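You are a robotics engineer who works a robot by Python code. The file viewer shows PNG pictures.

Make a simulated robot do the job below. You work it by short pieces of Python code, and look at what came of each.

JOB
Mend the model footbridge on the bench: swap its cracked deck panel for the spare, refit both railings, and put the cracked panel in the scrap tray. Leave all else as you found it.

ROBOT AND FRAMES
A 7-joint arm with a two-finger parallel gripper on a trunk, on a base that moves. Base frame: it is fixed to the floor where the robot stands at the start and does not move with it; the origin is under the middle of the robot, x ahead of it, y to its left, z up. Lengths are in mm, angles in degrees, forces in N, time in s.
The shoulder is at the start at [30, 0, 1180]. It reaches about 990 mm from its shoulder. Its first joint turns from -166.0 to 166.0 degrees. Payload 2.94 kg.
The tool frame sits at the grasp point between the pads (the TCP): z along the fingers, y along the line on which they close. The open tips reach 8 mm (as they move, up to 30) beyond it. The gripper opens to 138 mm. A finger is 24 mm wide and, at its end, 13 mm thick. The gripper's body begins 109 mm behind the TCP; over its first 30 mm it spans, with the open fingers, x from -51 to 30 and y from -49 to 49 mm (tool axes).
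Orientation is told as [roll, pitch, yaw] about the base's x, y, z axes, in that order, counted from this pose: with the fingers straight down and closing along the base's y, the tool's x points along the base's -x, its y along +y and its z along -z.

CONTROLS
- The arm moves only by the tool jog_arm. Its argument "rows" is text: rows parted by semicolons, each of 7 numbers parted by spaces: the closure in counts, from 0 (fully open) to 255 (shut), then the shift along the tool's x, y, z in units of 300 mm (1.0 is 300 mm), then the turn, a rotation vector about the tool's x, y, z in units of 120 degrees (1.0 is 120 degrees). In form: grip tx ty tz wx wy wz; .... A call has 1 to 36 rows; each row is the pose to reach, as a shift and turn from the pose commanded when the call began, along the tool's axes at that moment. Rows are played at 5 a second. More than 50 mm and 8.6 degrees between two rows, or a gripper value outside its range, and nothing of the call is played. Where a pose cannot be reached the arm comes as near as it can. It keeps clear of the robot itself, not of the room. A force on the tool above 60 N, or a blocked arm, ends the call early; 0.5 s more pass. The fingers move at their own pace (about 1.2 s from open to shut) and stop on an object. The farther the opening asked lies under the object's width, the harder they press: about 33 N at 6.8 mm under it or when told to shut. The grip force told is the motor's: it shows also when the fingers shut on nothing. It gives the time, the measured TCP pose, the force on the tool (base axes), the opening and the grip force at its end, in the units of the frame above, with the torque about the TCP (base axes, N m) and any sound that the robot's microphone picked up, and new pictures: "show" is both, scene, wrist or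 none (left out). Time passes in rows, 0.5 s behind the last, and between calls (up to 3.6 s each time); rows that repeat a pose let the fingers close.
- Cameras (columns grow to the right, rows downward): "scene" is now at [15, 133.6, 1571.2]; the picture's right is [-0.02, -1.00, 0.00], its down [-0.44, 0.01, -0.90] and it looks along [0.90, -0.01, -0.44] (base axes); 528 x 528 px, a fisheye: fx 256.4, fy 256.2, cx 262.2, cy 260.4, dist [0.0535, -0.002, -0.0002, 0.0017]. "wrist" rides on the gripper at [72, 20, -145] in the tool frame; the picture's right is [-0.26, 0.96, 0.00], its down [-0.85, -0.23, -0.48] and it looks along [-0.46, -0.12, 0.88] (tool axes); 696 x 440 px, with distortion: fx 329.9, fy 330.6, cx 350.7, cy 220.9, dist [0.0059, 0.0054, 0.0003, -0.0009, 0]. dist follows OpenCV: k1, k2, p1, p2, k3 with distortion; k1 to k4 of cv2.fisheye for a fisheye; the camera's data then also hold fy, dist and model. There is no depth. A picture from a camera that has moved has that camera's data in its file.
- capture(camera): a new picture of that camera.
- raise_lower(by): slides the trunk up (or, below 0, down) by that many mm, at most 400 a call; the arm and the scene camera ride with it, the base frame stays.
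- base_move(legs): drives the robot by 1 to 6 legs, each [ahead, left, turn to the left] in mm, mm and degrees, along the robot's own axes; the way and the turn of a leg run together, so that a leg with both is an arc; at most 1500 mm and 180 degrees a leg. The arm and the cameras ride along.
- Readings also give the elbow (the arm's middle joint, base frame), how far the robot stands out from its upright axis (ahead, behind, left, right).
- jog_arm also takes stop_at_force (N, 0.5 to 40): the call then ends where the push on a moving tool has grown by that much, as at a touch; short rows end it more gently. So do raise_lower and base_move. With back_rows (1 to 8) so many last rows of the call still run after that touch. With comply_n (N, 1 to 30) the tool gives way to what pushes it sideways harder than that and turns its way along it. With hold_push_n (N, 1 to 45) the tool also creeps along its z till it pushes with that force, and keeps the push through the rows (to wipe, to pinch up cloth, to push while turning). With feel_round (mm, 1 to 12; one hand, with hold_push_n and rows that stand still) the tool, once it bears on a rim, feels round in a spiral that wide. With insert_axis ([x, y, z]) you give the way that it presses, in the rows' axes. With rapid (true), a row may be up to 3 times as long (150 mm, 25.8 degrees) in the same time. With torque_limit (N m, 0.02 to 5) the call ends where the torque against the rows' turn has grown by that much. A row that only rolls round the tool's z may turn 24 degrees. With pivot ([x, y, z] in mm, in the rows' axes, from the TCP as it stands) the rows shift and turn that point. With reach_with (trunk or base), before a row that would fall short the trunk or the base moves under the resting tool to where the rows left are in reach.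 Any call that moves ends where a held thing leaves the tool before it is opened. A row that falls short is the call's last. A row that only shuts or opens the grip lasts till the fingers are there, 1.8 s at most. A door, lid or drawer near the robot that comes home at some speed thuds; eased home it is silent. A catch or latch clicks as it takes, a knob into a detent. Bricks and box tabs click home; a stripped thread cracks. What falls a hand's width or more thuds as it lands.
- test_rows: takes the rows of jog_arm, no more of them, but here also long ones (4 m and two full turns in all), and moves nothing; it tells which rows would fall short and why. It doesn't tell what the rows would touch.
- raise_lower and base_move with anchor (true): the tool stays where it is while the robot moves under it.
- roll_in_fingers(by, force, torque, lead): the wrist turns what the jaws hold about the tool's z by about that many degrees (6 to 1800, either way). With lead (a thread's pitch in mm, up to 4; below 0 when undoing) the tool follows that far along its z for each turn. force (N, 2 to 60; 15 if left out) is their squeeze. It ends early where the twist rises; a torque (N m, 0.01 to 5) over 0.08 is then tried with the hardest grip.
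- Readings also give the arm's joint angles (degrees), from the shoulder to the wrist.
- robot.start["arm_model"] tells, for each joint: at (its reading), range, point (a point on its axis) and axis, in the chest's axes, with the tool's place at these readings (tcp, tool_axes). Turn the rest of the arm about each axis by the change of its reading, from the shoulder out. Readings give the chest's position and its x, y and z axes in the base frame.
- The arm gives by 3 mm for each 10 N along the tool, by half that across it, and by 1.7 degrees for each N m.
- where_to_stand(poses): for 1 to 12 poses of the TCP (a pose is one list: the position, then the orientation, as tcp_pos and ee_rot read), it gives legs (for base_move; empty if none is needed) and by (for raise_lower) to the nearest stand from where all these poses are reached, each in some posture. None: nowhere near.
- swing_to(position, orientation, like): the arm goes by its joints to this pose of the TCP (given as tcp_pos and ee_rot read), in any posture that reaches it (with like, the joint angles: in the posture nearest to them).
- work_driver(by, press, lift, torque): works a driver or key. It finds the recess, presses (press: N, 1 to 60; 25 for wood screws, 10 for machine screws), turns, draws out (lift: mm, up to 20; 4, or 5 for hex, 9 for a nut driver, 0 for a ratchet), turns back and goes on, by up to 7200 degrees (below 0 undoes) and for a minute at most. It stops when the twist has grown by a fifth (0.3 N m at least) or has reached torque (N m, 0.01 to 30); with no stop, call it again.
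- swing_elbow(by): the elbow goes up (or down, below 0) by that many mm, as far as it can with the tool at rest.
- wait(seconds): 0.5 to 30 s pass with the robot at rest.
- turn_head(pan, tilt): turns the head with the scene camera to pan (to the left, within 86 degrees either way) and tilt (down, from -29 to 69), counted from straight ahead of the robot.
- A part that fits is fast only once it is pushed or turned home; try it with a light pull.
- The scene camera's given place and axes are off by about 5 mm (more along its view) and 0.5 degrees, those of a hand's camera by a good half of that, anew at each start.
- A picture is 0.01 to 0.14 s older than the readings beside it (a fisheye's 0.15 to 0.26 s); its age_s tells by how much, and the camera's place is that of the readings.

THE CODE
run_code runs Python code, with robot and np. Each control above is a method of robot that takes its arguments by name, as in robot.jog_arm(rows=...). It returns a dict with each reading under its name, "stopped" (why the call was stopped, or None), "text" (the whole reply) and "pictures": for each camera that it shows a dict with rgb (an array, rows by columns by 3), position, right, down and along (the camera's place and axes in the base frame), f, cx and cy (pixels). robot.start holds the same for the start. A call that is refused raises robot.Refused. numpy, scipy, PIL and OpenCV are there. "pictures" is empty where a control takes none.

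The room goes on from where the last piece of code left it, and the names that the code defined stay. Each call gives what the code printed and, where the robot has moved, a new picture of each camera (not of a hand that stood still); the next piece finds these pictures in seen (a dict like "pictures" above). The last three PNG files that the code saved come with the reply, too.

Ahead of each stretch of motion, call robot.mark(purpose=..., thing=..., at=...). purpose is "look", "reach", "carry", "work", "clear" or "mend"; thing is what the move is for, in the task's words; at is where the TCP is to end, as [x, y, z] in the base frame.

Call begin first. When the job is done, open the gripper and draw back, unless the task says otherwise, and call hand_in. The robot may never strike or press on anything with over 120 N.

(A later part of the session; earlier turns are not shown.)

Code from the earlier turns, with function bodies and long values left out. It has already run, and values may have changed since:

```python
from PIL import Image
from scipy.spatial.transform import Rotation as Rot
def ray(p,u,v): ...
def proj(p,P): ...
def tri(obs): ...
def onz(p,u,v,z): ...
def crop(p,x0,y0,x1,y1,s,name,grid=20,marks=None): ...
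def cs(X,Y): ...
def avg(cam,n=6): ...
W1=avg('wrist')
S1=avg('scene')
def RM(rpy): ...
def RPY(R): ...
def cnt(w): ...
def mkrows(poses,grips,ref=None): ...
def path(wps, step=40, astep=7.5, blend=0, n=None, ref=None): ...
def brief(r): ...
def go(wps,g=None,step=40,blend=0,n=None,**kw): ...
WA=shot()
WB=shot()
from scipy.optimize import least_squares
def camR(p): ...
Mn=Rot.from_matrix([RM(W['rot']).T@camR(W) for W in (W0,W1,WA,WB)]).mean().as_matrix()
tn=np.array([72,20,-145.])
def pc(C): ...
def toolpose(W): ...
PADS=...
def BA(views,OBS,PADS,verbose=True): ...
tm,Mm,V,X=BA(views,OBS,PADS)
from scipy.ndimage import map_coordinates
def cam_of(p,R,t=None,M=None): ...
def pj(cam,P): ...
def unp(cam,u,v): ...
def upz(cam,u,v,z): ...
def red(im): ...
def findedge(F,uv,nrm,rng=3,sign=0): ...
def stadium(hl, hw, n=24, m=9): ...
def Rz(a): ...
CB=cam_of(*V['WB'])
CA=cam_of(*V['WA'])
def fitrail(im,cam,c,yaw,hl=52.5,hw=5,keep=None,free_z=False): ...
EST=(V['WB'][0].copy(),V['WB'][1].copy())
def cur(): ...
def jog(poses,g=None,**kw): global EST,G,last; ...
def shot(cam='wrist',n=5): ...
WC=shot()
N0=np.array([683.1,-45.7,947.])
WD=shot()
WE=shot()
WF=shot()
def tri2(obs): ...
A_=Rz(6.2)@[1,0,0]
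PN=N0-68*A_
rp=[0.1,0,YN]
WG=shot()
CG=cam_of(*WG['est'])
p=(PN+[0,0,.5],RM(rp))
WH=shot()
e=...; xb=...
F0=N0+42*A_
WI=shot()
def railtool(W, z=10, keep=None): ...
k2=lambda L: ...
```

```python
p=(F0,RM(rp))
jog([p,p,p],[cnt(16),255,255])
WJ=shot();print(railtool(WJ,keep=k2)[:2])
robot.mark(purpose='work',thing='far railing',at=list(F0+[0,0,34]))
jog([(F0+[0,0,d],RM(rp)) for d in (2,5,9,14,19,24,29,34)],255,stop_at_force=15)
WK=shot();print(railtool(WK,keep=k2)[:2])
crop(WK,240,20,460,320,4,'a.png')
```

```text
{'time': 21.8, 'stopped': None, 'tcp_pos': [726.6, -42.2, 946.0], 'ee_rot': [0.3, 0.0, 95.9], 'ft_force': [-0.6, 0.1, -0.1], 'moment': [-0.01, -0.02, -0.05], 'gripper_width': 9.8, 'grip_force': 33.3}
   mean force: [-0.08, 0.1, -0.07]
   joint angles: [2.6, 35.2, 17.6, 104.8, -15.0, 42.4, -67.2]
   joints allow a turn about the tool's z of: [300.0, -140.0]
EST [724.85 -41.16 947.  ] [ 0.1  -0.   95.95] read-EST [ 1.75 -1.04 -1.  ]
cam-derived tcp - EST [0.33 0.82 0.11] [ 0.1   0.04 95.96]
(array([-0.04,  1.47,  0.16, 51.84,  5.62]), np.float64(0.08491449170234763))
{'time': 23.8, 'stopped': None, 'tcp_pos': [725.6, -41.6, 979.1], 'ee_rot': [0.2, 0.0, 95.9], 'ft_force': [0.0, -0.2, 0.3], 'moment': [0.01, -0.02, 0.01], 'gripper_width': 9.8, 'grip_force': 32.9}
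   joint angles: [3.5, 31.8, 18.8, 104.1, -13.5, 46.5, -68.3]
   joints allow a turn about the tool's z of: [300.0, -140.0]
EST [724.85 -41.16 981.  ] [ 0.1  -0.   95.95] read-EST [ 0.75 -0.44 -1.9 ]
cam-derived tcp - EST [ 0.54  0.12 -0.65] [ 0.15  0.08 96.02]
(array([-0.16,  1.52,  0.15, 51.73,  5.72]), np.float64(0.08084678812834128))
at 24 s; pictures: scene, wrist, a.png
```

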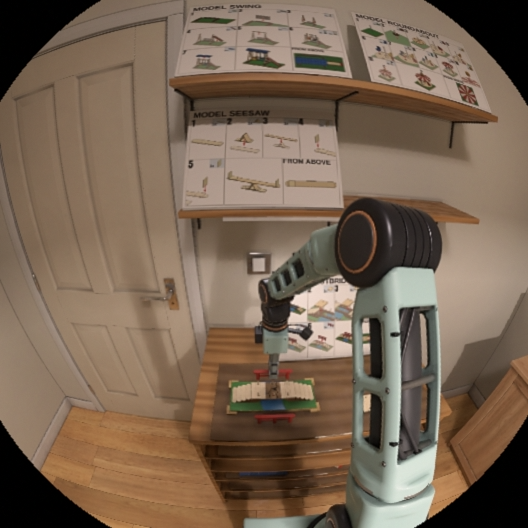

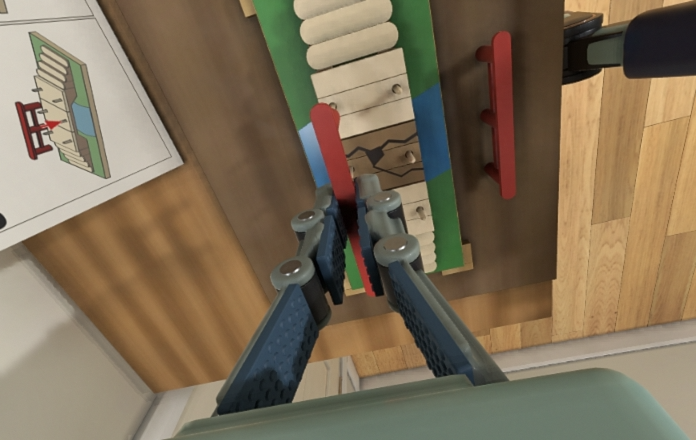

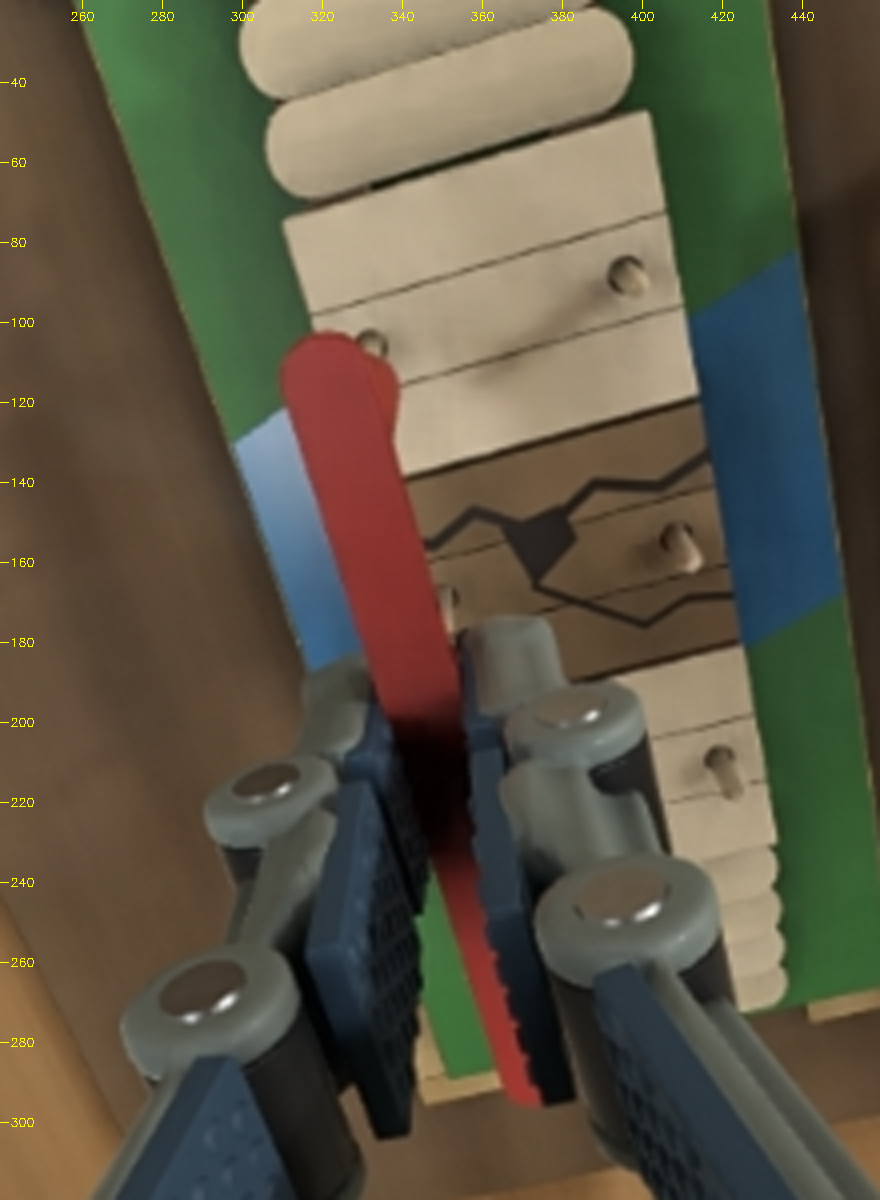

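```python
PF=F0+66*A_;PF[2]=904
robot.mark(purpose='carry',thing='far railing',at=list(PF))
go([(np.r_[PF[:2],983],rp),(np.r_[PF[:2],909],rp)],step=28,blend=22)
jog([(np.r_[PF[:2],z],RM(rp)) for z in (907.5,906.3,905.3,904.5,903.8,903.8,903.8)],stop_at_force=4.0)
WL=shot();print(railtool(WL,keep=k2)[:2])
crop(WL,400,0,640,300,4,'a.png')
```

```text
{'time': 25.4, 'stopped': None, 'tcp_pos': [792.2, -33.1, 909.0], 'ee_rot': [-0.1, 0.0, 95.9], 'ft_force': [0.3, -0.2, 0.5], 'moment': [-0.01, -0.01, 0.03], 'gripper_width': 9.8, 'grip_force': 33.0}
   joint angles: [1.3, 46.7, 16.2, 90.1, -16.7, 45.5, -68.5]
   joints allow a turn about the tool's z of: [290.0, -130.0]
EST [790.47 -34.04 909.  ] [ 0.1  -0.   95.95] read-EST [1.73 0.94 0.  ]
{'time': 26.9, 'stopped': None, 'tcp_pos': [790.4, -33.5, 905.3], 'ee_rot': [-0.2, 0.0, 95.9], 'ft_force': [0.7, 0.0, 2.3], 'moment': [-0.13, -0.02, 0.01], 'gripper_width': 9.8, 'grip_force': 32.5}
   mean force: [0.23, -0.28, 2.11]
   joint angles: [1.2, 47.1, 16.1, 90.4, -16.8, 44.8, -68.4]
   joints allow a turn about the tool's z of: [290.0, -130.0]
EST [790.47 -34.04 903.8 ] [ 0.1  -0.   95.95] read-EST [-0.07  0.54  1.5 ]
cam-derived tcp - EST [ 0.08  0.97 -0.1 ] [-0.13  0.03 95.96]
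(array([ 0.03,  1.5 ,  0.1 , 51.9 ,  5.48]), np.float64(0.08968362684902689))
at 27 s; pictures: scene, wrist, a.png
```

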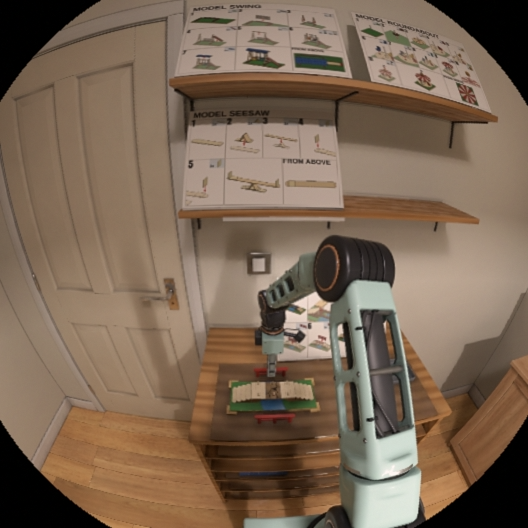

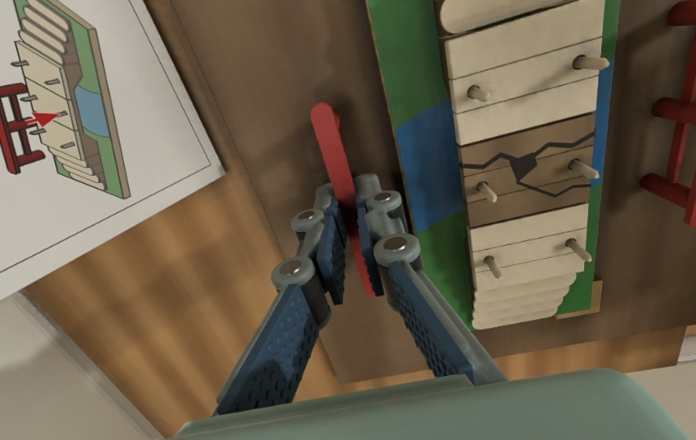

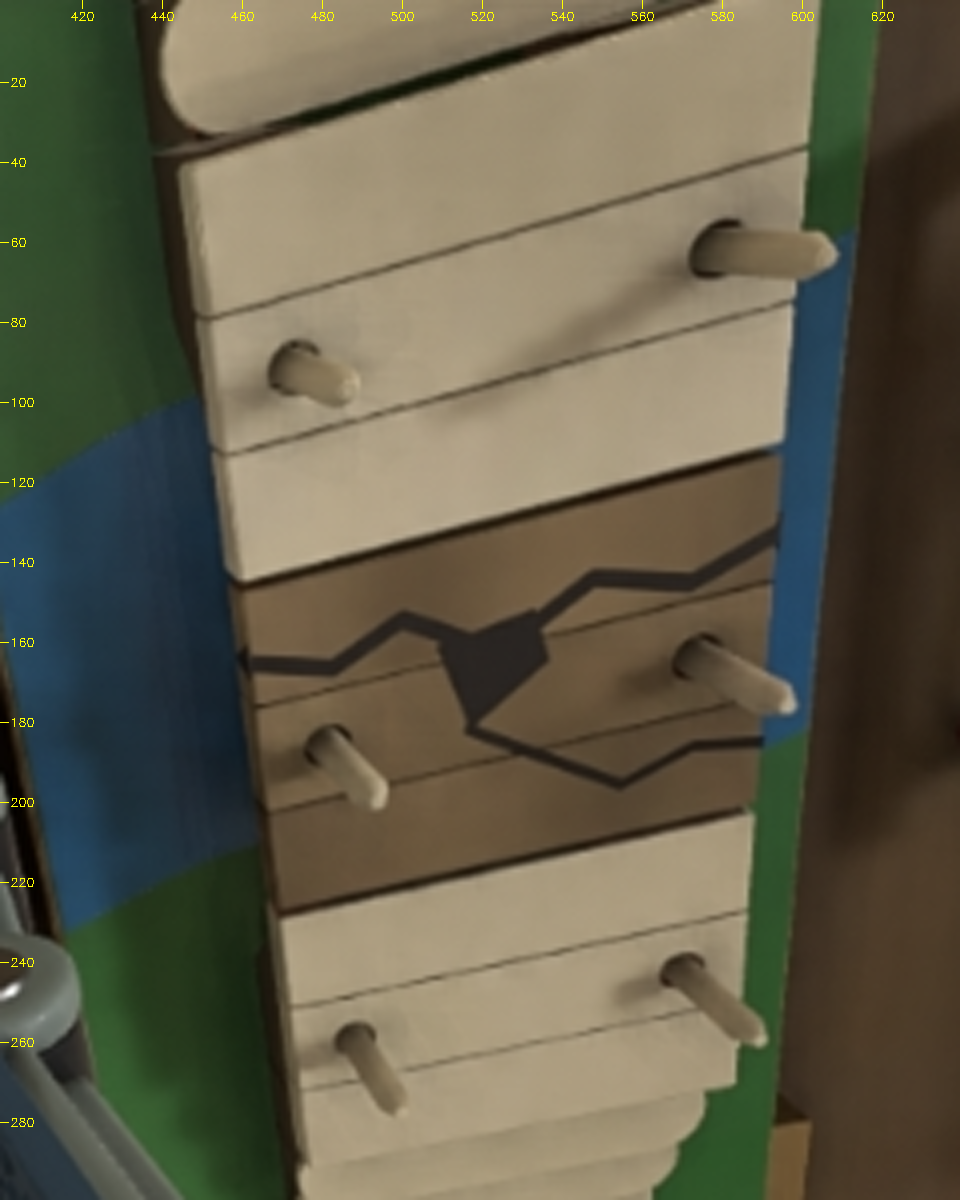

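```python
robot.mark(purpose='clear',thing='far railing',at=[PF[0],PF[1],940])
PF[2]=903.8
p=(PF+[0,0,.3],RM(rp))
jog([p,p,p]+[(PF+[0,0,d],RM(rp)) for d in (6,20,36)],[cnt(12),cnt(20)]+[cnt(28)]*4)
WM=shot()
M0=(N0+F0)/2
robot.mark(purpose='reach',thing='cracked deck panel',at=[M0[0],M0[1],955])
go([(np.r_[(PF-20*A_)[:2],964],rp),(np.r_[(M0+12*A_)[:2],964],rp),(np.r_[M0[:2],955],rp)],g=cnt(72),step=24,blend=12)
WN=shot()
crop(WN,240,20,480,300,4,'a.png')
```

```text
{'time': 28.8, 'stopped': None, 'tcp_pos': [790.8, -34.1, 940.4], 'ee_rot': [-0.2, 0.0, 95.9], 'ft_force': [0.5, -0.8, -0.9], 'moment': [0.02, 0.02, 0.02], 'gripper_width': 27.8, 'grip_force': 0.0}
   joint angles: [2.0, 43.6, 17.2, 90.1, -15.8, 48.6, -69.2]
   joints allow a turn about the tool's z of: [290.0, -130.0]
EST [790.47 -34.04 939.8 ] [ 0.1  -0.   95.95] read-EST [ 0.33 -0.06  0.6 ]
cam-derived tcp - EST [ 0.95  1.17 -0.68] [-0.22  0.05 96.02]
{'time': 30.3, 'stopped': None, 'tcp_pos': [704.9, -43.7, 955.1], 'ee_rot': [-0.3, 0.1, 95.9], 'ft_force': [-0.9, -0.1, 0.2], 'moment': [-0.02, -0.03, -0.01], 'gripper_width': 72.2, 'grip_force': 0.0}
   joint angles: [3.1, 31.8, 18.3, 109.5, -14.8, 40.7, -66.4]
   joints allow a turn about the tool's z of: [300.0, -140.0]
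EST [703.98 -43.43 955.  ] [ 0.1  -0.   95.95] read-EST [ 0.92 -0.27  0.1 ]
cam-derived tcp - EST [ 1.05  0.67 -0.21] [-0.48 -0.09 95.94]
at 30 s; pictures: scene, wrist, a.png
```

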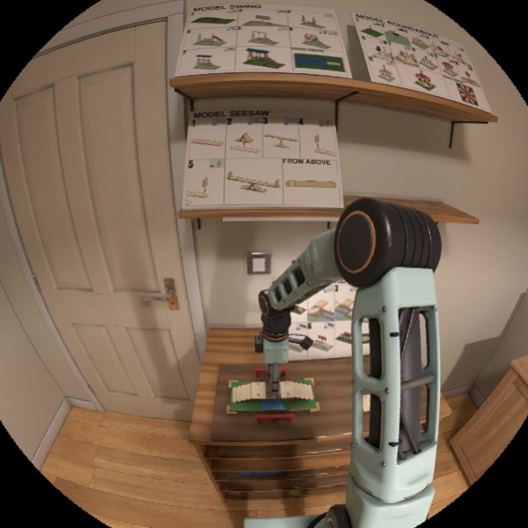

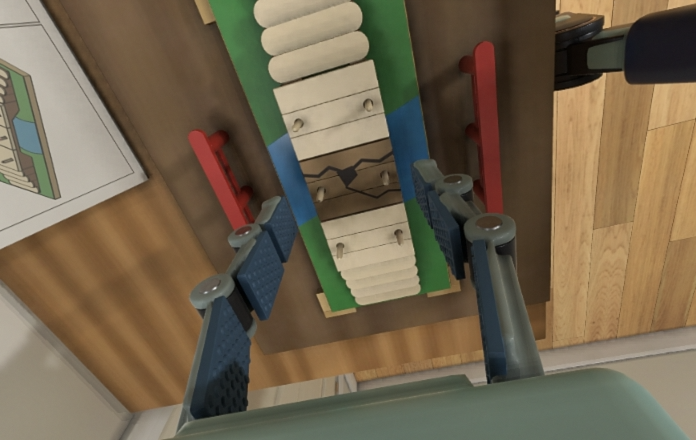

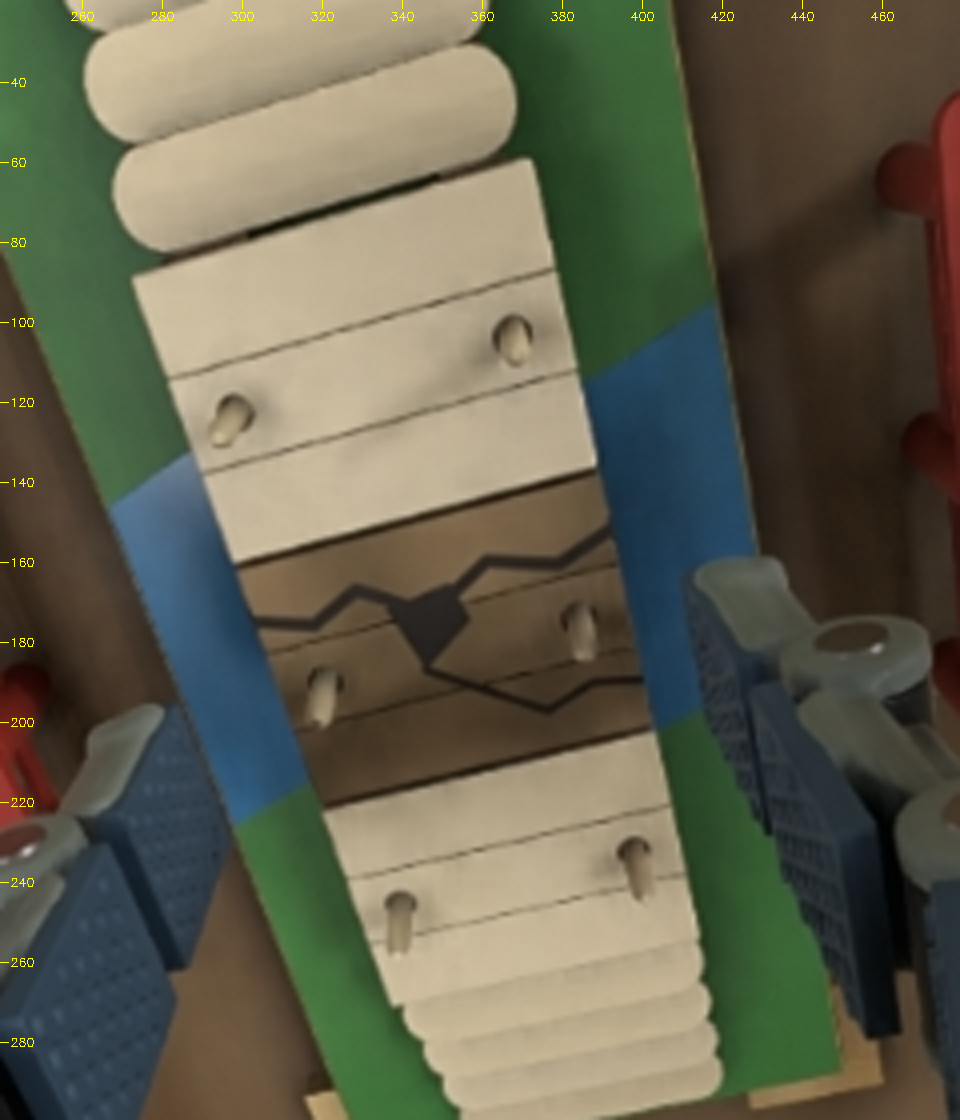

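```python
# model parameters
MP=dict(La=29.,W=21.6,s=44.,d=21.,hb=29.5,Ba=54.,Bl=134.,pl=7.2,a0=0.,l0=0.,t0=0.,a1=0.,l1=0.,t1=0.,a2=0.,l2=0.,t2=0.,rh=2.8)
def bmodel(m,mid=True):
    P=[];N=[];K=[]
    def seg(a,b,n,kind,cnt_,off=None):
        t=(np.arange(cnt_)+.5)/cnt_;p=np.outer(1-t,a)+np.outer(t,b);n=np.tile(n,(cnt_,1)).astype(float)
        if off is not None: p=p@off[1].T+off[0];n=n@off[1].T
        P.append(p);N.append(n);K.extend([kind]*cnt_)
    for k in (0,1,2):
        if k==1 and not mid: continue
        off=(np.array([m['a%d'%k],(k-1)*m['s']+m['l%d'%k],0]),Rz(m['t%d'%k]))
        La,W=m['La'],m['W']
        for sg in (-1,1):
            seg([-15,sg*m['pl'],0],[15,sg*m['pl'],0],[0,sg,0],'v',10,off)
            seg([sg*La,-W+2,0],[sg*La,W-2,0],[sg,0,0],'e',12,off)
        if k==0: seg([-La+1,-W,0],[La-1,-W,0],[0,-1,0],'d',12,off)
    for sg in (-1,1):
        seg([sg*m['Ba'],-m['Bl']+3,-m['hb']],[sg*m['Ba'],m['Bl']-3,-m['hb']],[sg,0,0],'g',44)
        seg([-m['Ba']+3,sg*m['Bl'],-m['hb']],[m['Ba']-3,sg*m['Bl'],-m['hb']],[0,sg,0],'g',24)
    return np.vstack(P),np.vstack(N),np.array(K)
BO=np.array([704.9,-43.0,900.5]);BR=Rz(6.2)
def samp(im,uv): return np.stack([map_coordinates(im[...,c],[uv[:,1],uv[:,0]],order=1,mode='nearest') for c in range(3)],1)
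def iswood(c): return (c[:,0]>1.04*c[:,1])&(c[:,0]<1.42*c[:,1])&(c[:,1]>1.1*c[:,2])&(c[:,0]>45)
def isgb(c): return (c[:,1]>1.22*c[:,0])
def bdetect(im,cam,m,mid=True,rng=3):
    im=im.astype(float);P,N,K=bmodel(m,mid);P=P@BR.T+BO;N=N@BR.T
    uv=pj(cam,P);T=pj(cam,P+np.cross([0,0,1],N)*.1)-uv;nr=np.c_[T[:,1],-T[:,0]];nr/=np.linalg.norm(nr,axis=1)[:,None]
    nr*=np.sign((nr*(pj(cam,P+N*.1)-uv)).sum(1))[:,None]
    E=uv.copy();ok=np.zeros(len(P),bool);gray=im.mean(2)
    i=K=='v';s=np.arange(-rng-2,rng+2.01,.25);pts=uv[i][:,None]+s[None,:,None]*nr[i][:,None]
    pr=map_coordinates(gray,[pts[...,1],pts[...,0]],order=1,mode='nearest');val=(np.minimum(pr[:,:-16],pr[:,16:])-pr[:,8:-8]);j=val.argmax(1);o=[]
    for q in range(len(j)):
        c=j[q]+8;w=pr[q,c-8:c+9];w=np.maximum(np.linspace(w[0],w[-1],17)-w,0)**2;o.append((w*s[c-8:c+9]).sum()/max(w.sum(),1e-6))
    E[i]=uv[i]+np.array(o)[:,None]*nr[i];ok[i]=(val.max(1)>4)&iswood(samp(im,E[i]+3*nr[i]))&iswood(samp(im,E[i]-3*nr[i]))
    i=K=='e';E[i],st=findedge(im[...,0],uv[i],nr[i],rng,-1);ok[i]=(st>10)&iswood(samp(im,E[i]-2.5*nr[i]))&isgb(samp(im,E[i]+2.5*nr[i]))&(((cam[0]-P[i])*N[i]).sum(1)<1)
    i=K=='d';E[i],st=findedge(gray,uv[i],nr[i],rng,-1);ok[i]=(st>15)&iswood(samp(im,E[i]-2.5*nr[i]))&(((cam[0]-P[i])*N[i]).sum(1)<1)
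    i=K=='g';E[i],st=findedge(im[...,1]-im[...,0],uv[i],nr[i],rng,-1);c=samp(im,E[i]+3*nr[i]);ok[i]=(st>7)&isgb(samp(im,E[i]-3*nr[i]))&(c[:,0]>1.08*c[:,1])&(c[:,0]<1.6*c[:,1])&isgb(samp(im,E[i]-6*nr[i]))
    ok&=(uv[:,0]>6)&(uv[:,0]<690)&(uv[:,1]>6)&(uv[:,1]<365)
    return E,nr,ok
def prior(W):
    p,R=toolpose(W);return p,R
def bpose(W,mid=True,p0=None,show=None,rngs=(4,3,2,1.5),sp=.8,sr=.12):
    pp,Rp=prior(W) if p0 is None else p0;x=np.zeros(6);P=bmodel(MP,mid)[0]@BR.T+BO
    f=lambda x:(pp+x[:3],Rot.from_rotvec(x[3:],degrees=True).as_matrix()@Rp)
    for rng in rngs:
        E,nr,ok=bdetect(W['rgb'],cam_of(*f(x)),MP,mid,rng)
        s=least_squares(lambda x:np.r_[((pj(cam_of(*f(x)),P[ok])-E[ok])*nr[ok]).sum(1)/.3,x[:3]/sp/2,x[3:]/sr/2],x,loss='cauchy');x=s.x
    if show: crop(W,0,0,696,400,1.8,show,marks=E[ok])
    return f(x),int(ok.sum()),float(np.median(np.abs(s.fun[:-6]))*.3)
VW=dict(W1=W1,WA=WA,WB=WB,WC=WC,WD=WD,WE=WE,WF=WF,WG=WG,WH=WH,WI=WI,WJ=WJ,WK=WK,WL=WL,WM=WM,WN=WN)
PO={}
for k,W in VW.items():
    PO[k],n,e=bpose(W,show='a.png' if k=='WN' else 'b.png' if k=='WA' else None);print(k,PO[k][0],RPY(PO[k][1]),PO[k][0]-prior(W)[0],n,round(e,2))
```

```text
W1 [ 623.43 -365.43 1059.23] [-0.11 -0.13  5.68] [ 0.74 -0.45  0.29] 52 0.1
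WA [ 671.13 -135.6  1019.64] [ 0.3  -0.25 45.14] [ 1.09 -0.48 -0.94] 82 0.1
WB [688.11 -39.24 992.82] [ 0.18 -0.46 96.24] [ 0.47 -0.32 -0.65] 94 0.15
WC [685.32 -45.7  945.56] [-0.25 -0.29 96.44] [ 1.22 -0.32 -0.69] 66 0.13
WD [684.12 -46.4  945.76] [ 0.24 -0.39 95.93] [ 0.18 -0.95 -1.16] 57 0.14
WE [684.24 -45.81 953.24] [ 0.31 -0.13 95.95] [ 1.17 -0.34 -0.45] 56 0.09
WF [684.54 -47.5  979.8 ] [ 0.12 -0.75 95.93] [ 1.13 -0.51 -0.69] 58 0.11
WG [616.71 -54.56 903.69] [ 0.2  -0.36 96.03] [ 1.01 -0.63 -0.25] 81 0.12
WH [616.83 -54.45 939.93] [ 0.09 -0.26 96.03] [ 0.61 -1.45 -0.21] 96 0.14
WI [726.03 -42.06 945.98] [ 0.03 -0.11 95.96] [ 0.2  -0.7  -0.79] 126 0.12
WJ [725.87 -41.9  945.74] [-0.04 -0.16 95.96] [-0.02 -0.62 -0.81] 128 0.12
WK [725.44 -41.46 978.8 ] [ 0.01 -0.24 95.93] [-0.06 -0.14 -0.92] 137 0.14
WL [790.24 -34.   903.81] [-0.41 -0.36 95.87] [-0.24 -0.72 -0.69] 133 0.14
WM [790.94 -34.48 939.73] [-0.5  -0.44 95.86] [-0.17 -1.   -0.02] 142 0.14
WN [705.58 -43.94 954.14] [-0.36 -0.22 96.01] [ 0.62 -0.71 -0.8 ] 173 0.14
at 30 s; pictures: b.png, a.png
```

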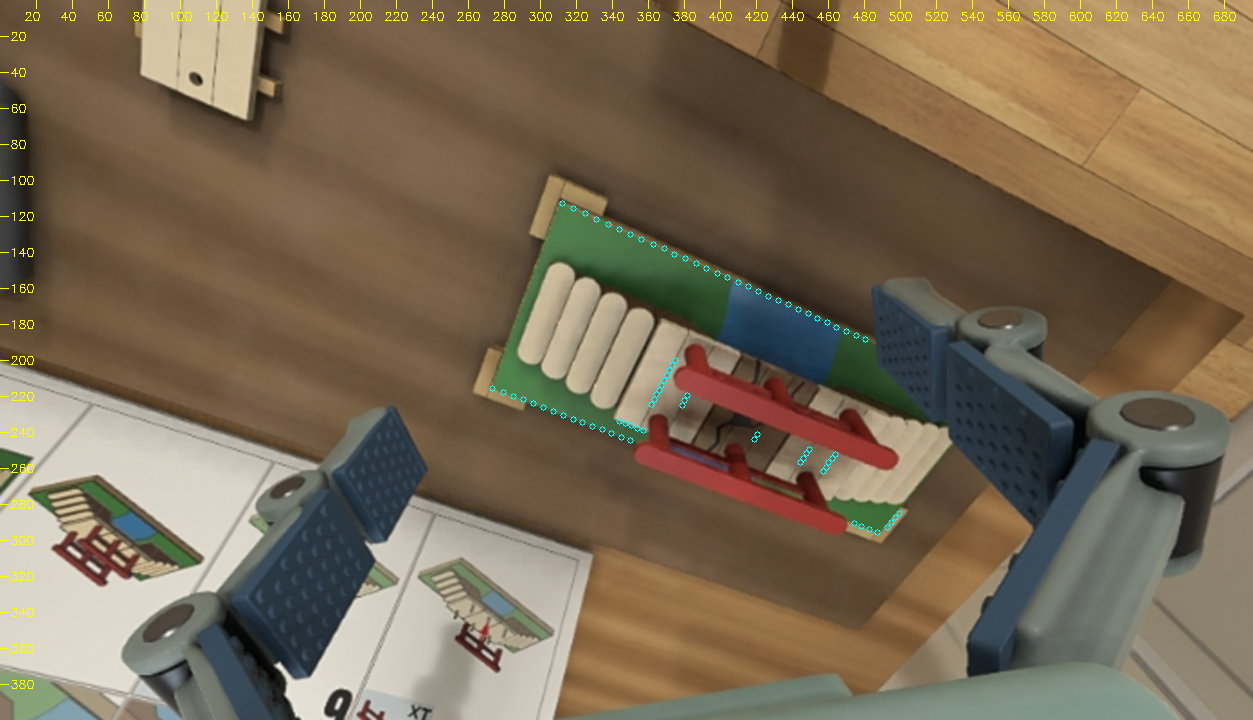

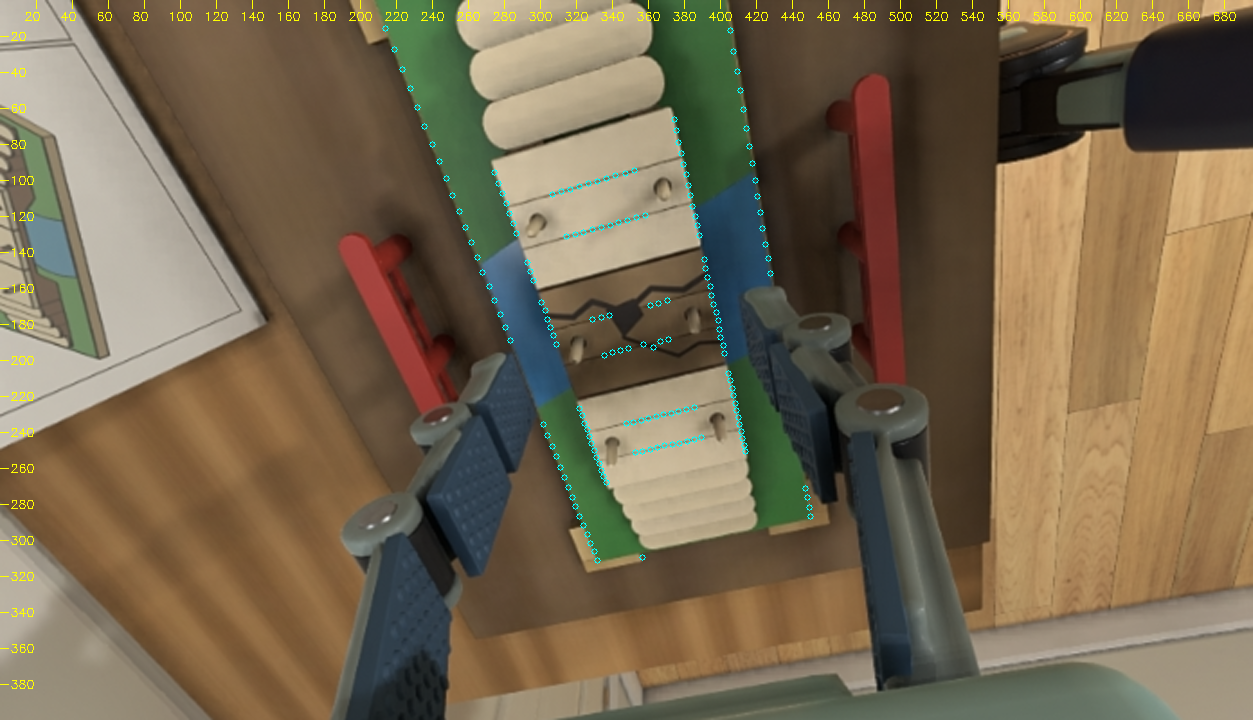

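```python
def joint(VW,PO,PADS,mids=None,iters=2):
    global tm,Mm,BO,BR,MP
    vn=list(VW);mk=[k for k in MP if k not in('d','rh')];PR={k:prior(VW[k]) for k in vn}
    ws=sorted({p[0][2] for p in PADS});mids=mids or {}
    for it in range(iters):
        D={k:bdetect(VW[k]['rgb'],cam_of(*PO[k]),MP,mids.get(k,True),2) for k in vn}
        x0=np.r_[tm-tn,Rot.from_matrix(Mn.T@Mm).as_rotvec(degrees=True),BO,Rot.from_matrix(BR).as_euler('xyz',degrees=True),[MP[k] for k in mk],np.ravel([np.r_[PO[k][0]-PR[k][0],Rot.from_matrix(PO[k][1]@PR[k][1].T).as_rotvec(degrees=True)] for k in vn]),11.7,33,0,[8 if w>130 else 28 for w in ws]]
        o=12+len(mk)
        def un(x):
            return tn+x[:3],Mn@Rot.from_rotvec(x[3:6],degrees=True).as_matrix(),x[6:9],Rot.from_euler('xyz',x[9:12],degrees=True).as_matrix(),{**MP,**dict(zip(mk,x[12:o]))},{k:(PR[k][0]+x[o+6*i:o+3+6*i],Rot.from_rotvec(x[o+3+6*i:o+6+6*i],degrees=True).as_matrix()@PR[k][1]) for i,k in enumerate(vn)},x[o+6*len(vn):]
        def res(x):
            t,M,bo,br,m,po,f=un(x);r=[x[:3]/2.5,x[3:6]/.3,x[9:11]/.1,[m[k]/.3 for k in('a0','a1','a2','l0','l1','l2','t0','t1','t2')]]
            Pm={True:bmodel(m)[0]@br.T+bo,False:bmodel(m,False)[0]@br.T+bo}
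            for i,k in enumerate(vn):
                E,nr,ok=D[k];e=((pj(cam_of(*po[k],t,M),Pm[mids.get(k,True)][ok])-E[ok])*nr[ok]).sum(1)/.3
                r+=[np.sign(e)*np.sqrt(np.log1p(e*e))*.6,x[o+6*i:o+3+6*i]/.6,x[o+3+6*i:o+6+6*i]/.07]
            for (sx,sy,w,h),uv in PADS:
                P=np.array([sx*f[0],sy*(w/2+f[2]),f[3+ws.index(w)]-h*f[1]]);r.append((pc(M.T@(P-t))[0]-uv)/1.)
            r.append([(f[3+ws.index(138)]-8)/1.,f[2]/1.])
            return np.concatenate(r)
        s=least_squares(res,x0,max_nfev=15);tm,Mm,BO,BR,MP,PO,f=un(s.x)
    print('mount',tm,s.x[3:6],'bridge',BO,s.x[9:12]);print({k:round(float(v),2) for k,v in MP.items()});print('pads',f,ws)
    for k in vn: print(k,PO[k][0],RPY(PO[k][1]),'-prior',PO[k][0]-PR[k][0],RPY(PO[k][1])-RPY(PR[k][1]),'-est',(PO[k][0]-VW[k]['est'][0]) if 'est' in VW[k] else '')
    return PO
PO=joint(VW,PO,PADS)
crop(WN,250,185,310,270,10,'c1.png',grid=10);crop(WN,400,150,460,235,10,'c2.png',grid=10)
Image.fromarray(np.hstack([np.array(Image.open('c1.png')),np.array(Image.open('c2.png'))])).save('c.png')
import os;os.remove('c1.png');os.remove('c2.png')
```

```text
mount [  74.99   19.56 -145.24] [ 0.3   0.21 -0.22] bridge [704.62 -42.84 900.94] [-0.    0.02  6.19]
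{'La': 29.05, 'W': 18.24, 's': 44.16, 'd': 21.0, 'hb': 29.73, 'Ba': 54.34, 'Bl': 129.75, 'pl': 7.07, 'a0': -0.04, 'l0': 0.15, 't0': 0.03, 'a1': -0.05, 'l1': 0.15, 't1': -0.08, 'a2': -0.03, 'l2': 0.15, 't2': 0.04, 'rh': 2.8}
pads [11.81 32.99  0.58 28.42  8.05] [28.4, 138]
W1 [ 622.45 -364.61 1058.92] [-0.1  -0.    5.53] -prior [-0.25  0.37 -0.02] [0.01 0.01 0.03] -est 
WA [ 670.01 -135.02 1020.85] [ 0.1  -0.01 44.98] -prior [-0.03  0.1   0.26] [ 0.   -0.01  0.01] -est 
WB [687.38 -38.31 993.67] [ 0.16  0.07 96.16] -prior [-0.27  0.61  0.2 ] [ 0.   -0.03 -0.02] -est 
WC [684.57 -45.18 946.12] [-0.34  0.05 96.37] -prior [ 0.48  0.2  -0.13] [-0.01 -0.    0.01] -est [ 0.67  0.72 -0.88]
WD [683.39 -45.78 946.32] [ 0.18  0.1  95.86] -prior [-0.55 -0.33 -0.59] [ 0.02 -0.01 -0.01] -est [ 0.29 -0.08 -0.68]
WE [683.31 -45.48 953.99] [ 0.12  0.05 95.94] -prior [ 0.23 -0.02  0.3 ] [-0.01  0.01 -0.01] -est [ 0.21  0.22 -1.01]
WF [683.79 -46.36 980.33] [ 0.11 -0.03 95.83] -prior [ 0.37  0.63 -0.17] [-0.01 -0.    0.02] -est [ 0.69 -0.66 -0.67]
WG [615.89 -53.95 903.94] [ 0.19  0.   95.89] -prior [ 0.19 -0.02 -0.01] [ 0.01 -0.02  0.03] -est [ 0.4  -0.91 -0.26]
WH [615.89 -53.92 940.36] [ 0.05  0.03 95.93] -prior [-0.33 -0.92  0.22] [-0.01  0.01 -0.  ] -est [ 0.39 -0.88 -1.14]
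WI [725.95 -41.68 946.85] [ 0.2   0.02 95.92] -prior [ 0.12 -0.32  0.08] [-0.    0.01 -0.01] -est [ 1.1  -0.52 -0.15]
WJ [725.85 -41.5  946.59] [ 0.18  0.03 95.93] -prior [-0.04 -0.22  0.03] [-0.02  0.01 -0.  ] -est [ 0.99 -0.33 -0.41]
WK [725.38 -40.99 979.78] [ 0.18  0.03 95.91] -prior [-0.12  0.33  0.06] [ 0.   -0.01 -0.05] -est [ 0.52  0.17 -1.22]
WL [790.38 -33.33 904.09] [-0.18  0.02 95.92] -prior [-0.09 -0.05 -0.41] [-0.01  0.01 -0.01] -est [-0.08  0.7   0.29]
WM [791.19 -33.6  940.08] [-0.22  0.02 95.94] -prior [ 0.08 -0.12  0.32] [-0.01 -0.   -0.02] -est [0.72 0.43 0.28]
WN [705.15 -43.48 954.79] [-0.37  0.01 95.95] -prior [ 0.19 -0.25 -0.15] [0.02 0.01 0.03] -est [ 1.18 -0.05 -0.21]
at 30 s; pictures: c.png
```

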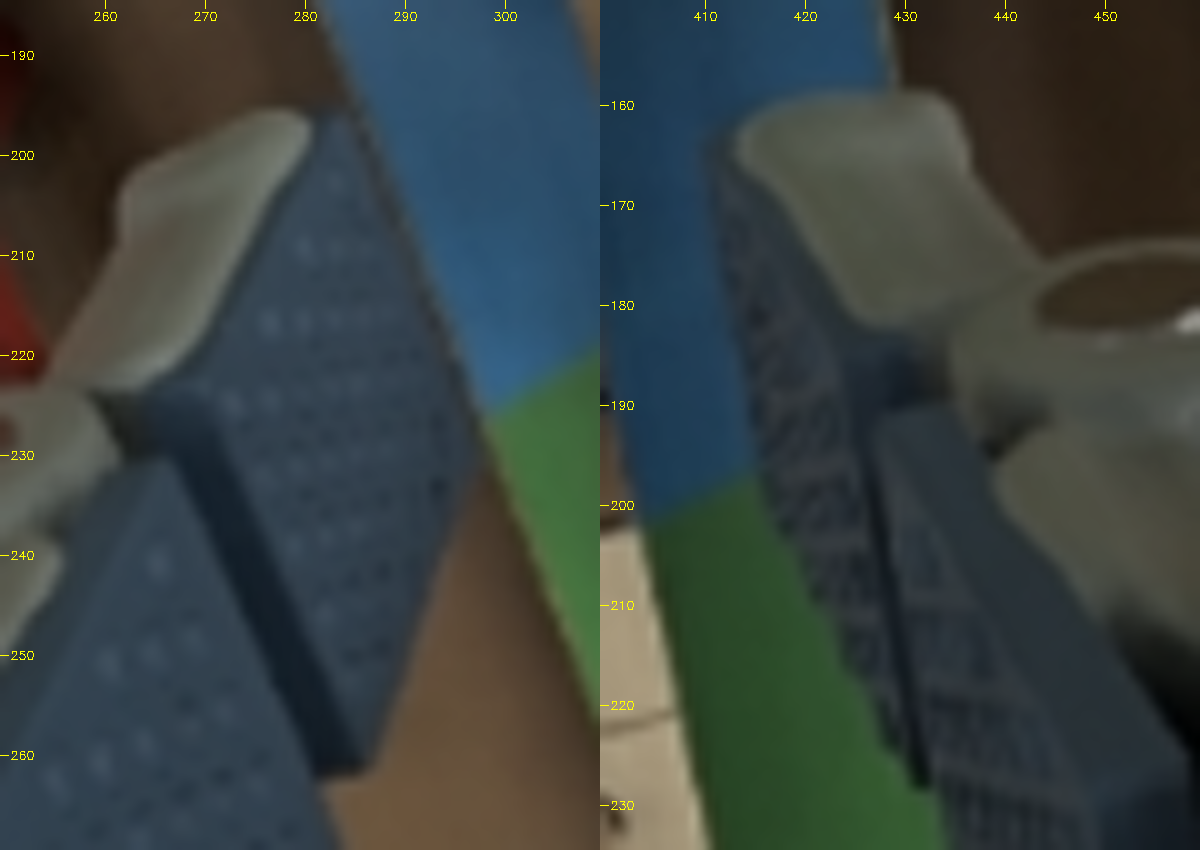

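```python
MP['W']=21.4
for k in('l0','l1','l2'): MP[k]-=.15
BO=BO+BR@[0,.15,0]
P72=[((1,-1,72.2,0),(284.3,195.3)),((-1,-1,72.2,0),(297.7,229.5)),((1,-1,72.2,1),(270.5,223.5)),((-1,-1,72.2,1),(286.7,261.3)),((1,1,72.2,0),(410,163.5)),((-1,1,72.2,0),(415.3,198)),((1,1,72.2,1),(424,185)),((-1,1,72.2,1),(431,228))]
f=lambda z:np.concatenate([pc(Mm.T@(np.array([sx*11.8,sy*(w/2+.58),z[0]-h*33])-tm))[0]-uv for (sx,sy,w,h),uv in P72])
s=least_squares(f,[26.]);print(s.x,s.fun)
C={k:cam_of(*PO[k]) for k in PO}
# pins
for nm,o in dict(nm=[('WG',216.7,269.2),('WL',596,175.5)],nr=[('WG',170.7,187.7),('WL',606.5,63.3)]).items():
    Xp,e=tri2([(C[k],u,v) for k,u,v in o]);print(nm,BR.T@(Xp-BO),e)
for uv in [(473,91.3),(578.7,61.7),(481.3,186),(573.8,163.5),(488.3,259.3),(570,242)]: print(BR.T@(upz(C['WL'],*uv,BO[2])-BO))
print('spare',tri2([(C['W1'],387.1,195.9),(C['WA'],108.3,43.2)]),tri2([(C['W1'],370,207),(C['WA'],77.6,41)]),tri2([(C['W1'],407.8,197.5),(C['WA'],136.3,66.3)]))
for z in (868,870,872):
    a=upz(C['W1'],378.2,160,z);b=upz(C['W1'],387.1,195.9,z);print(z,(a+b)/2,np.linalg.norm(a-b),np.degrees(np.arctan2(*(b-a)[[1,0]])))
crop(W1,220,225,370,340,6,'a.png',grid=10)
```

```text
[27.89] [-1.03 -0.65 -0.66 -0.02  0.59 -1.3   1.29 -0.04  0.3  -1.04  2.2   2.7
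 -1.98  0.35 -1.27  0.97]
nm [-20.92  -0.25  16.34] [0.14, 0.14]
nr [-21.12 -44.38  16.31] [0.0, 0.0]
[ 20.93 -44.28   0.  ]
[-21.13 -44.23  -0.01]
[21.05 -0.05  0.01]
[-21.29  -0.13  -0.01]
[20.91 44.2   0.01]
[-21.29  44.22  -0.  ]
spare (array([ 697.38, -336.45,  871.53]), [0.05, 0.05]) (array([ 707.73, -356.85,  871.48]), [0.03, 0.03]) (array([ 703.01, -314.16,  871.61]), [0.04, 0.04])
868 [ 677.84 -338.6   868.  ] 42.66447315980973 6.206061275255193
870 [ 677.05 -338.68  870.  ] 42.41061201719437 6.206061275255211
872 [ 676.27 -338.76  872.  ] 42.15675087457912 6.206061275255212
at 30 s; pictures: a.png
```

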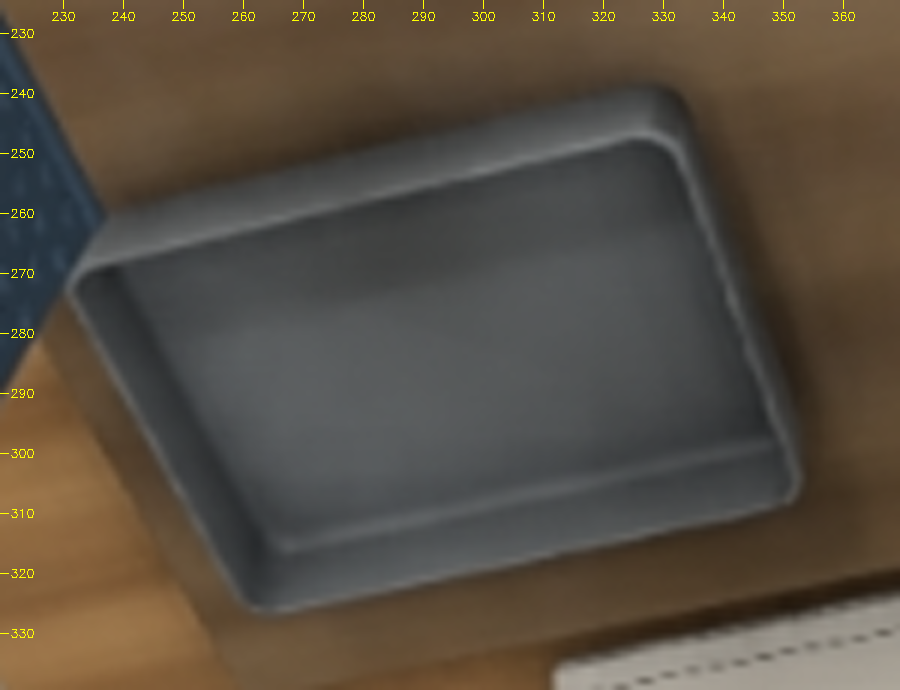

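```python
b=upz(C['W1'],290,248.3,858.5)
for h in (14,16,18,20,24): print(h,pj(C['W1'],b+[0,0,h]))
for z in (874,878):
    Q=np.array([upz(C['W1'],*uv,z) for uv in [(229.5,270.3),(332,245.2),(353.7,307),(261,327.5)]]);print(z,Q,Q.mean(0),np.linalg.norm(Q-np.roll(Q,1,0),axis=1),np.degrees(np.arctan2(*(Q[1]-Q[0])[[1,0]])))
print(proj(WK and S1,Q))
print(BO,PO['WN'][0],EST[0])
M0=np.array([BO[0]-.7,BO[1]+0.,924.5]);rq=[0.2,0,96.2]
robot.mark(purpose='reach',thing='cracked deck panel',at=list(M0))
go([(np.r_[M0[:2],940],rq),(M0,rq)],g=cnt(68),step=12,blend=6)
WO=shot();PO['WO'],n,e=bpose(WO);print(BR.T@(PO['WO'][0]-BO),RPY(PO['WO'][1]),n,e)
crop(WO,240,40,480,320,4,'a.png')
```

```text
14 [[288.12 254.65]]
16 [[287.84 255.59]]
18 [[287.56 256.53]]
20 [[287.28 257.49]]
24 [[286.71 259.43]]
874 [[ 763.6  -539.17  874.  ]
 [ 748.66 -407.92  874.  ]
 [ 847.58 -397.94  874.  ]
 [ 862.89 -528.84  874.  ]] [ 805.68 -468.47  874.  ] [ 99.83 132.1   99.43 131.8 ] 96.49524640422517
878 [[ 760.96 -536.9   878.  ]
 [ 746.2  -407.25  878.  ]
 [ 843.93 -397.38  878.  ]
 [ 859.05 -526.7   878.  ]] [ 802.54 -467.06  878.  ] [ 98.62 130.5   98.22 130.2 ] 96.49524640422516
[[415.31 378.64]
 [382.79 384.5 ]
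 [373.24 363.17]
 [403.96 358.7 ]]
[704.6  -42.69 900.94] [705.15 -43.48 954.79] [703.98 -43.43 955.  ]
{'time': 31.5, 'stopped': None, 'tcp_pos': [705.3, -45.1, 924.5], 'ee_rot': [0.3, 0.1, 96.4], 'ft_force': [0.8, -0.7, -0.3], 'moment': [0.01, -0.02, 0.01], 'gripper_width': 67.4, 'grip_force': 0.1}
   joint angles: [2.2, 35.6, 17.2, 109.3, -16.3, 37.7, -65.8]
   joints allow a turn about the tool's z of: [300.0, -140.0]
EST [703.9  -42.69 924.5 ] [ 0.2  0.  96.2] read-EST [ 1.4  -2.41  0.  ]
cam-derived tcp - EST [ 0.45  0.05 -1.27] [ 0.22 -0.01 96.51]
[ 0.52 -0.63 22.89] [ 0.24 -0.05 96.46] 177 0.08843508241705844
at 31 s; pictures: scene, wrist, a.png
```

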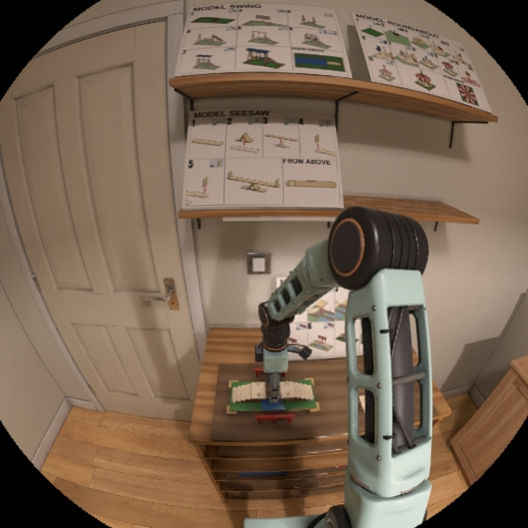

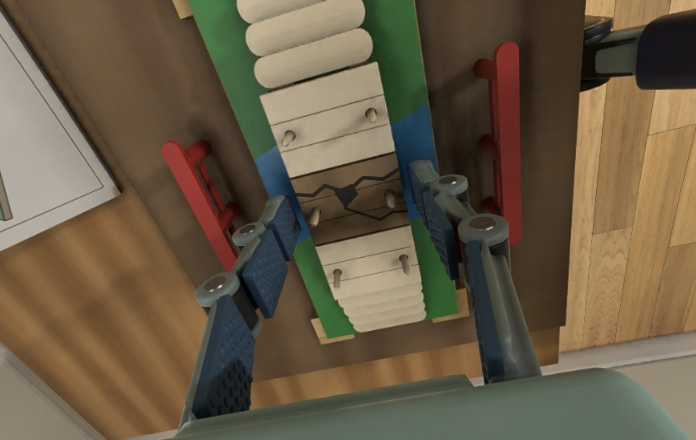

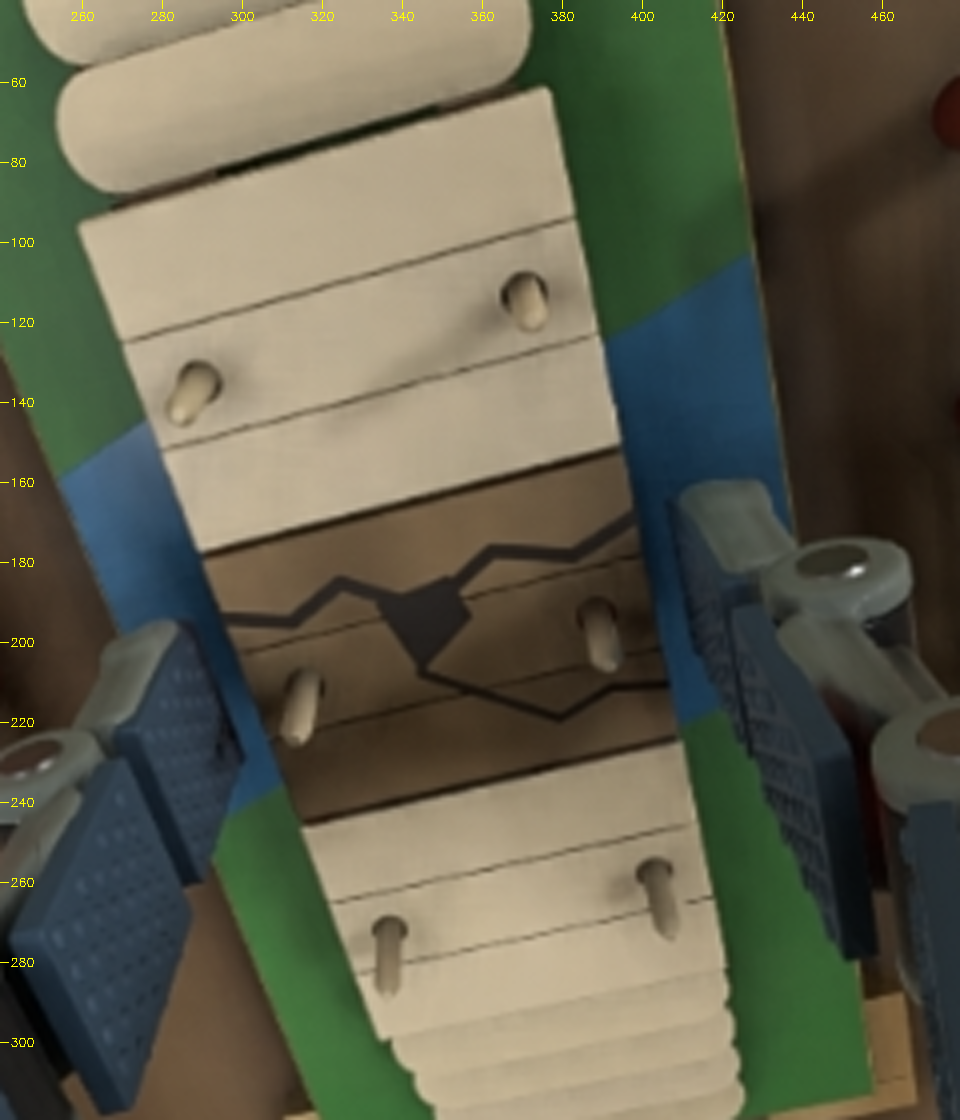

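```python
M0=M0-.4*A_;rq=[0.2,0,96.1]
p=(M0,RM(rq))
jog([p,p,p],[cnt(61),cnt(54),cnt(54)])
WP=shot();PO['WP'],n,e=bpose(WP);print(BR.T@(PO['WP'][0]-BO),RPY(PO['WP'][1]),n,e)
robot.mark(purpose='work',thing='cracked deck panel',at=list(M0+[0,0,32]))
jog([(M0+[0,0,d],RM(rq)) for d in (2,5,9,14,19,24,28,32)],stop_at_force=10)
WQ=shot();PO['WQ'],n,e=bpose(WQ,mid=False);print(BR.T@(PO['WQ'][0]-BO),RPY(PO['WQ'][1]),n,e)
crop(WQ,240,40,480,320,4,'a.png')
```

```text
{'time': 32.2, 'stopped': None, 'tcp_pos': [705.0, -43.7, 923.4], 'ee_rot': [0.2, 0.1, 96.4], 'ft_force': [-0.1, 0.4, 0.2], 'moment': [0.02, 0.0, 0.01], 'gripper_width': 58.2, 'grip_force': 17.0}
   mean force: [0.12, -0.11, -0.39]
   joint angles: [2.2, 35.5, 17.2, 109.6, -16.3, 37.5, -65.8]
   joints allow a turn about the tool's z of: [300.0, -140.0]
EST [703.5  -42.73 924.5 ] [ 0.2  0.  96.1] read-EST [ 1.5  -0.97 -1.1 ]
cam-derived tcp - EST [ 1.73  0.99 -0.2 ] [ 0.15  0.03 96.43]
[-0.27 -0.64 22.95] [ 0.21 -0.08 96.47] 169 0.11004130697486177
{'time': 34.2, 'stopped': None, 'tcp_pos': [704.0, -43.1, 955.3], 'ee_rot': [0.2, 0.1, 96.4], 'ft_force': [0.2, -0.7, -0.7], 'moment': [-0.02, 0.04, 0.0], 'gripper_width': 58.2, 'grip_force': 16.3}
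   joint angles: [3.4, 31.8, 18.8, 109.1, -14.7, 41.6, -67.1]
   joints allow a turn about the tool's z of: [300.0, -140.0]
EST [703.5  -42.73 956.5 ] [ 0.2  0.  96.1] read-EST [ 0.5  -0.37 -1.2 ]
cam-derived tcp - EST [ 0.01  0.38 -0.35] [ 0.14  0.08 96.42]
[-0.53 -0.66 55.78] [ 0.18 -0.08 96.48] 128 0.08523069942037578
at 34 s; pictures: scene, wrist, a.png
```

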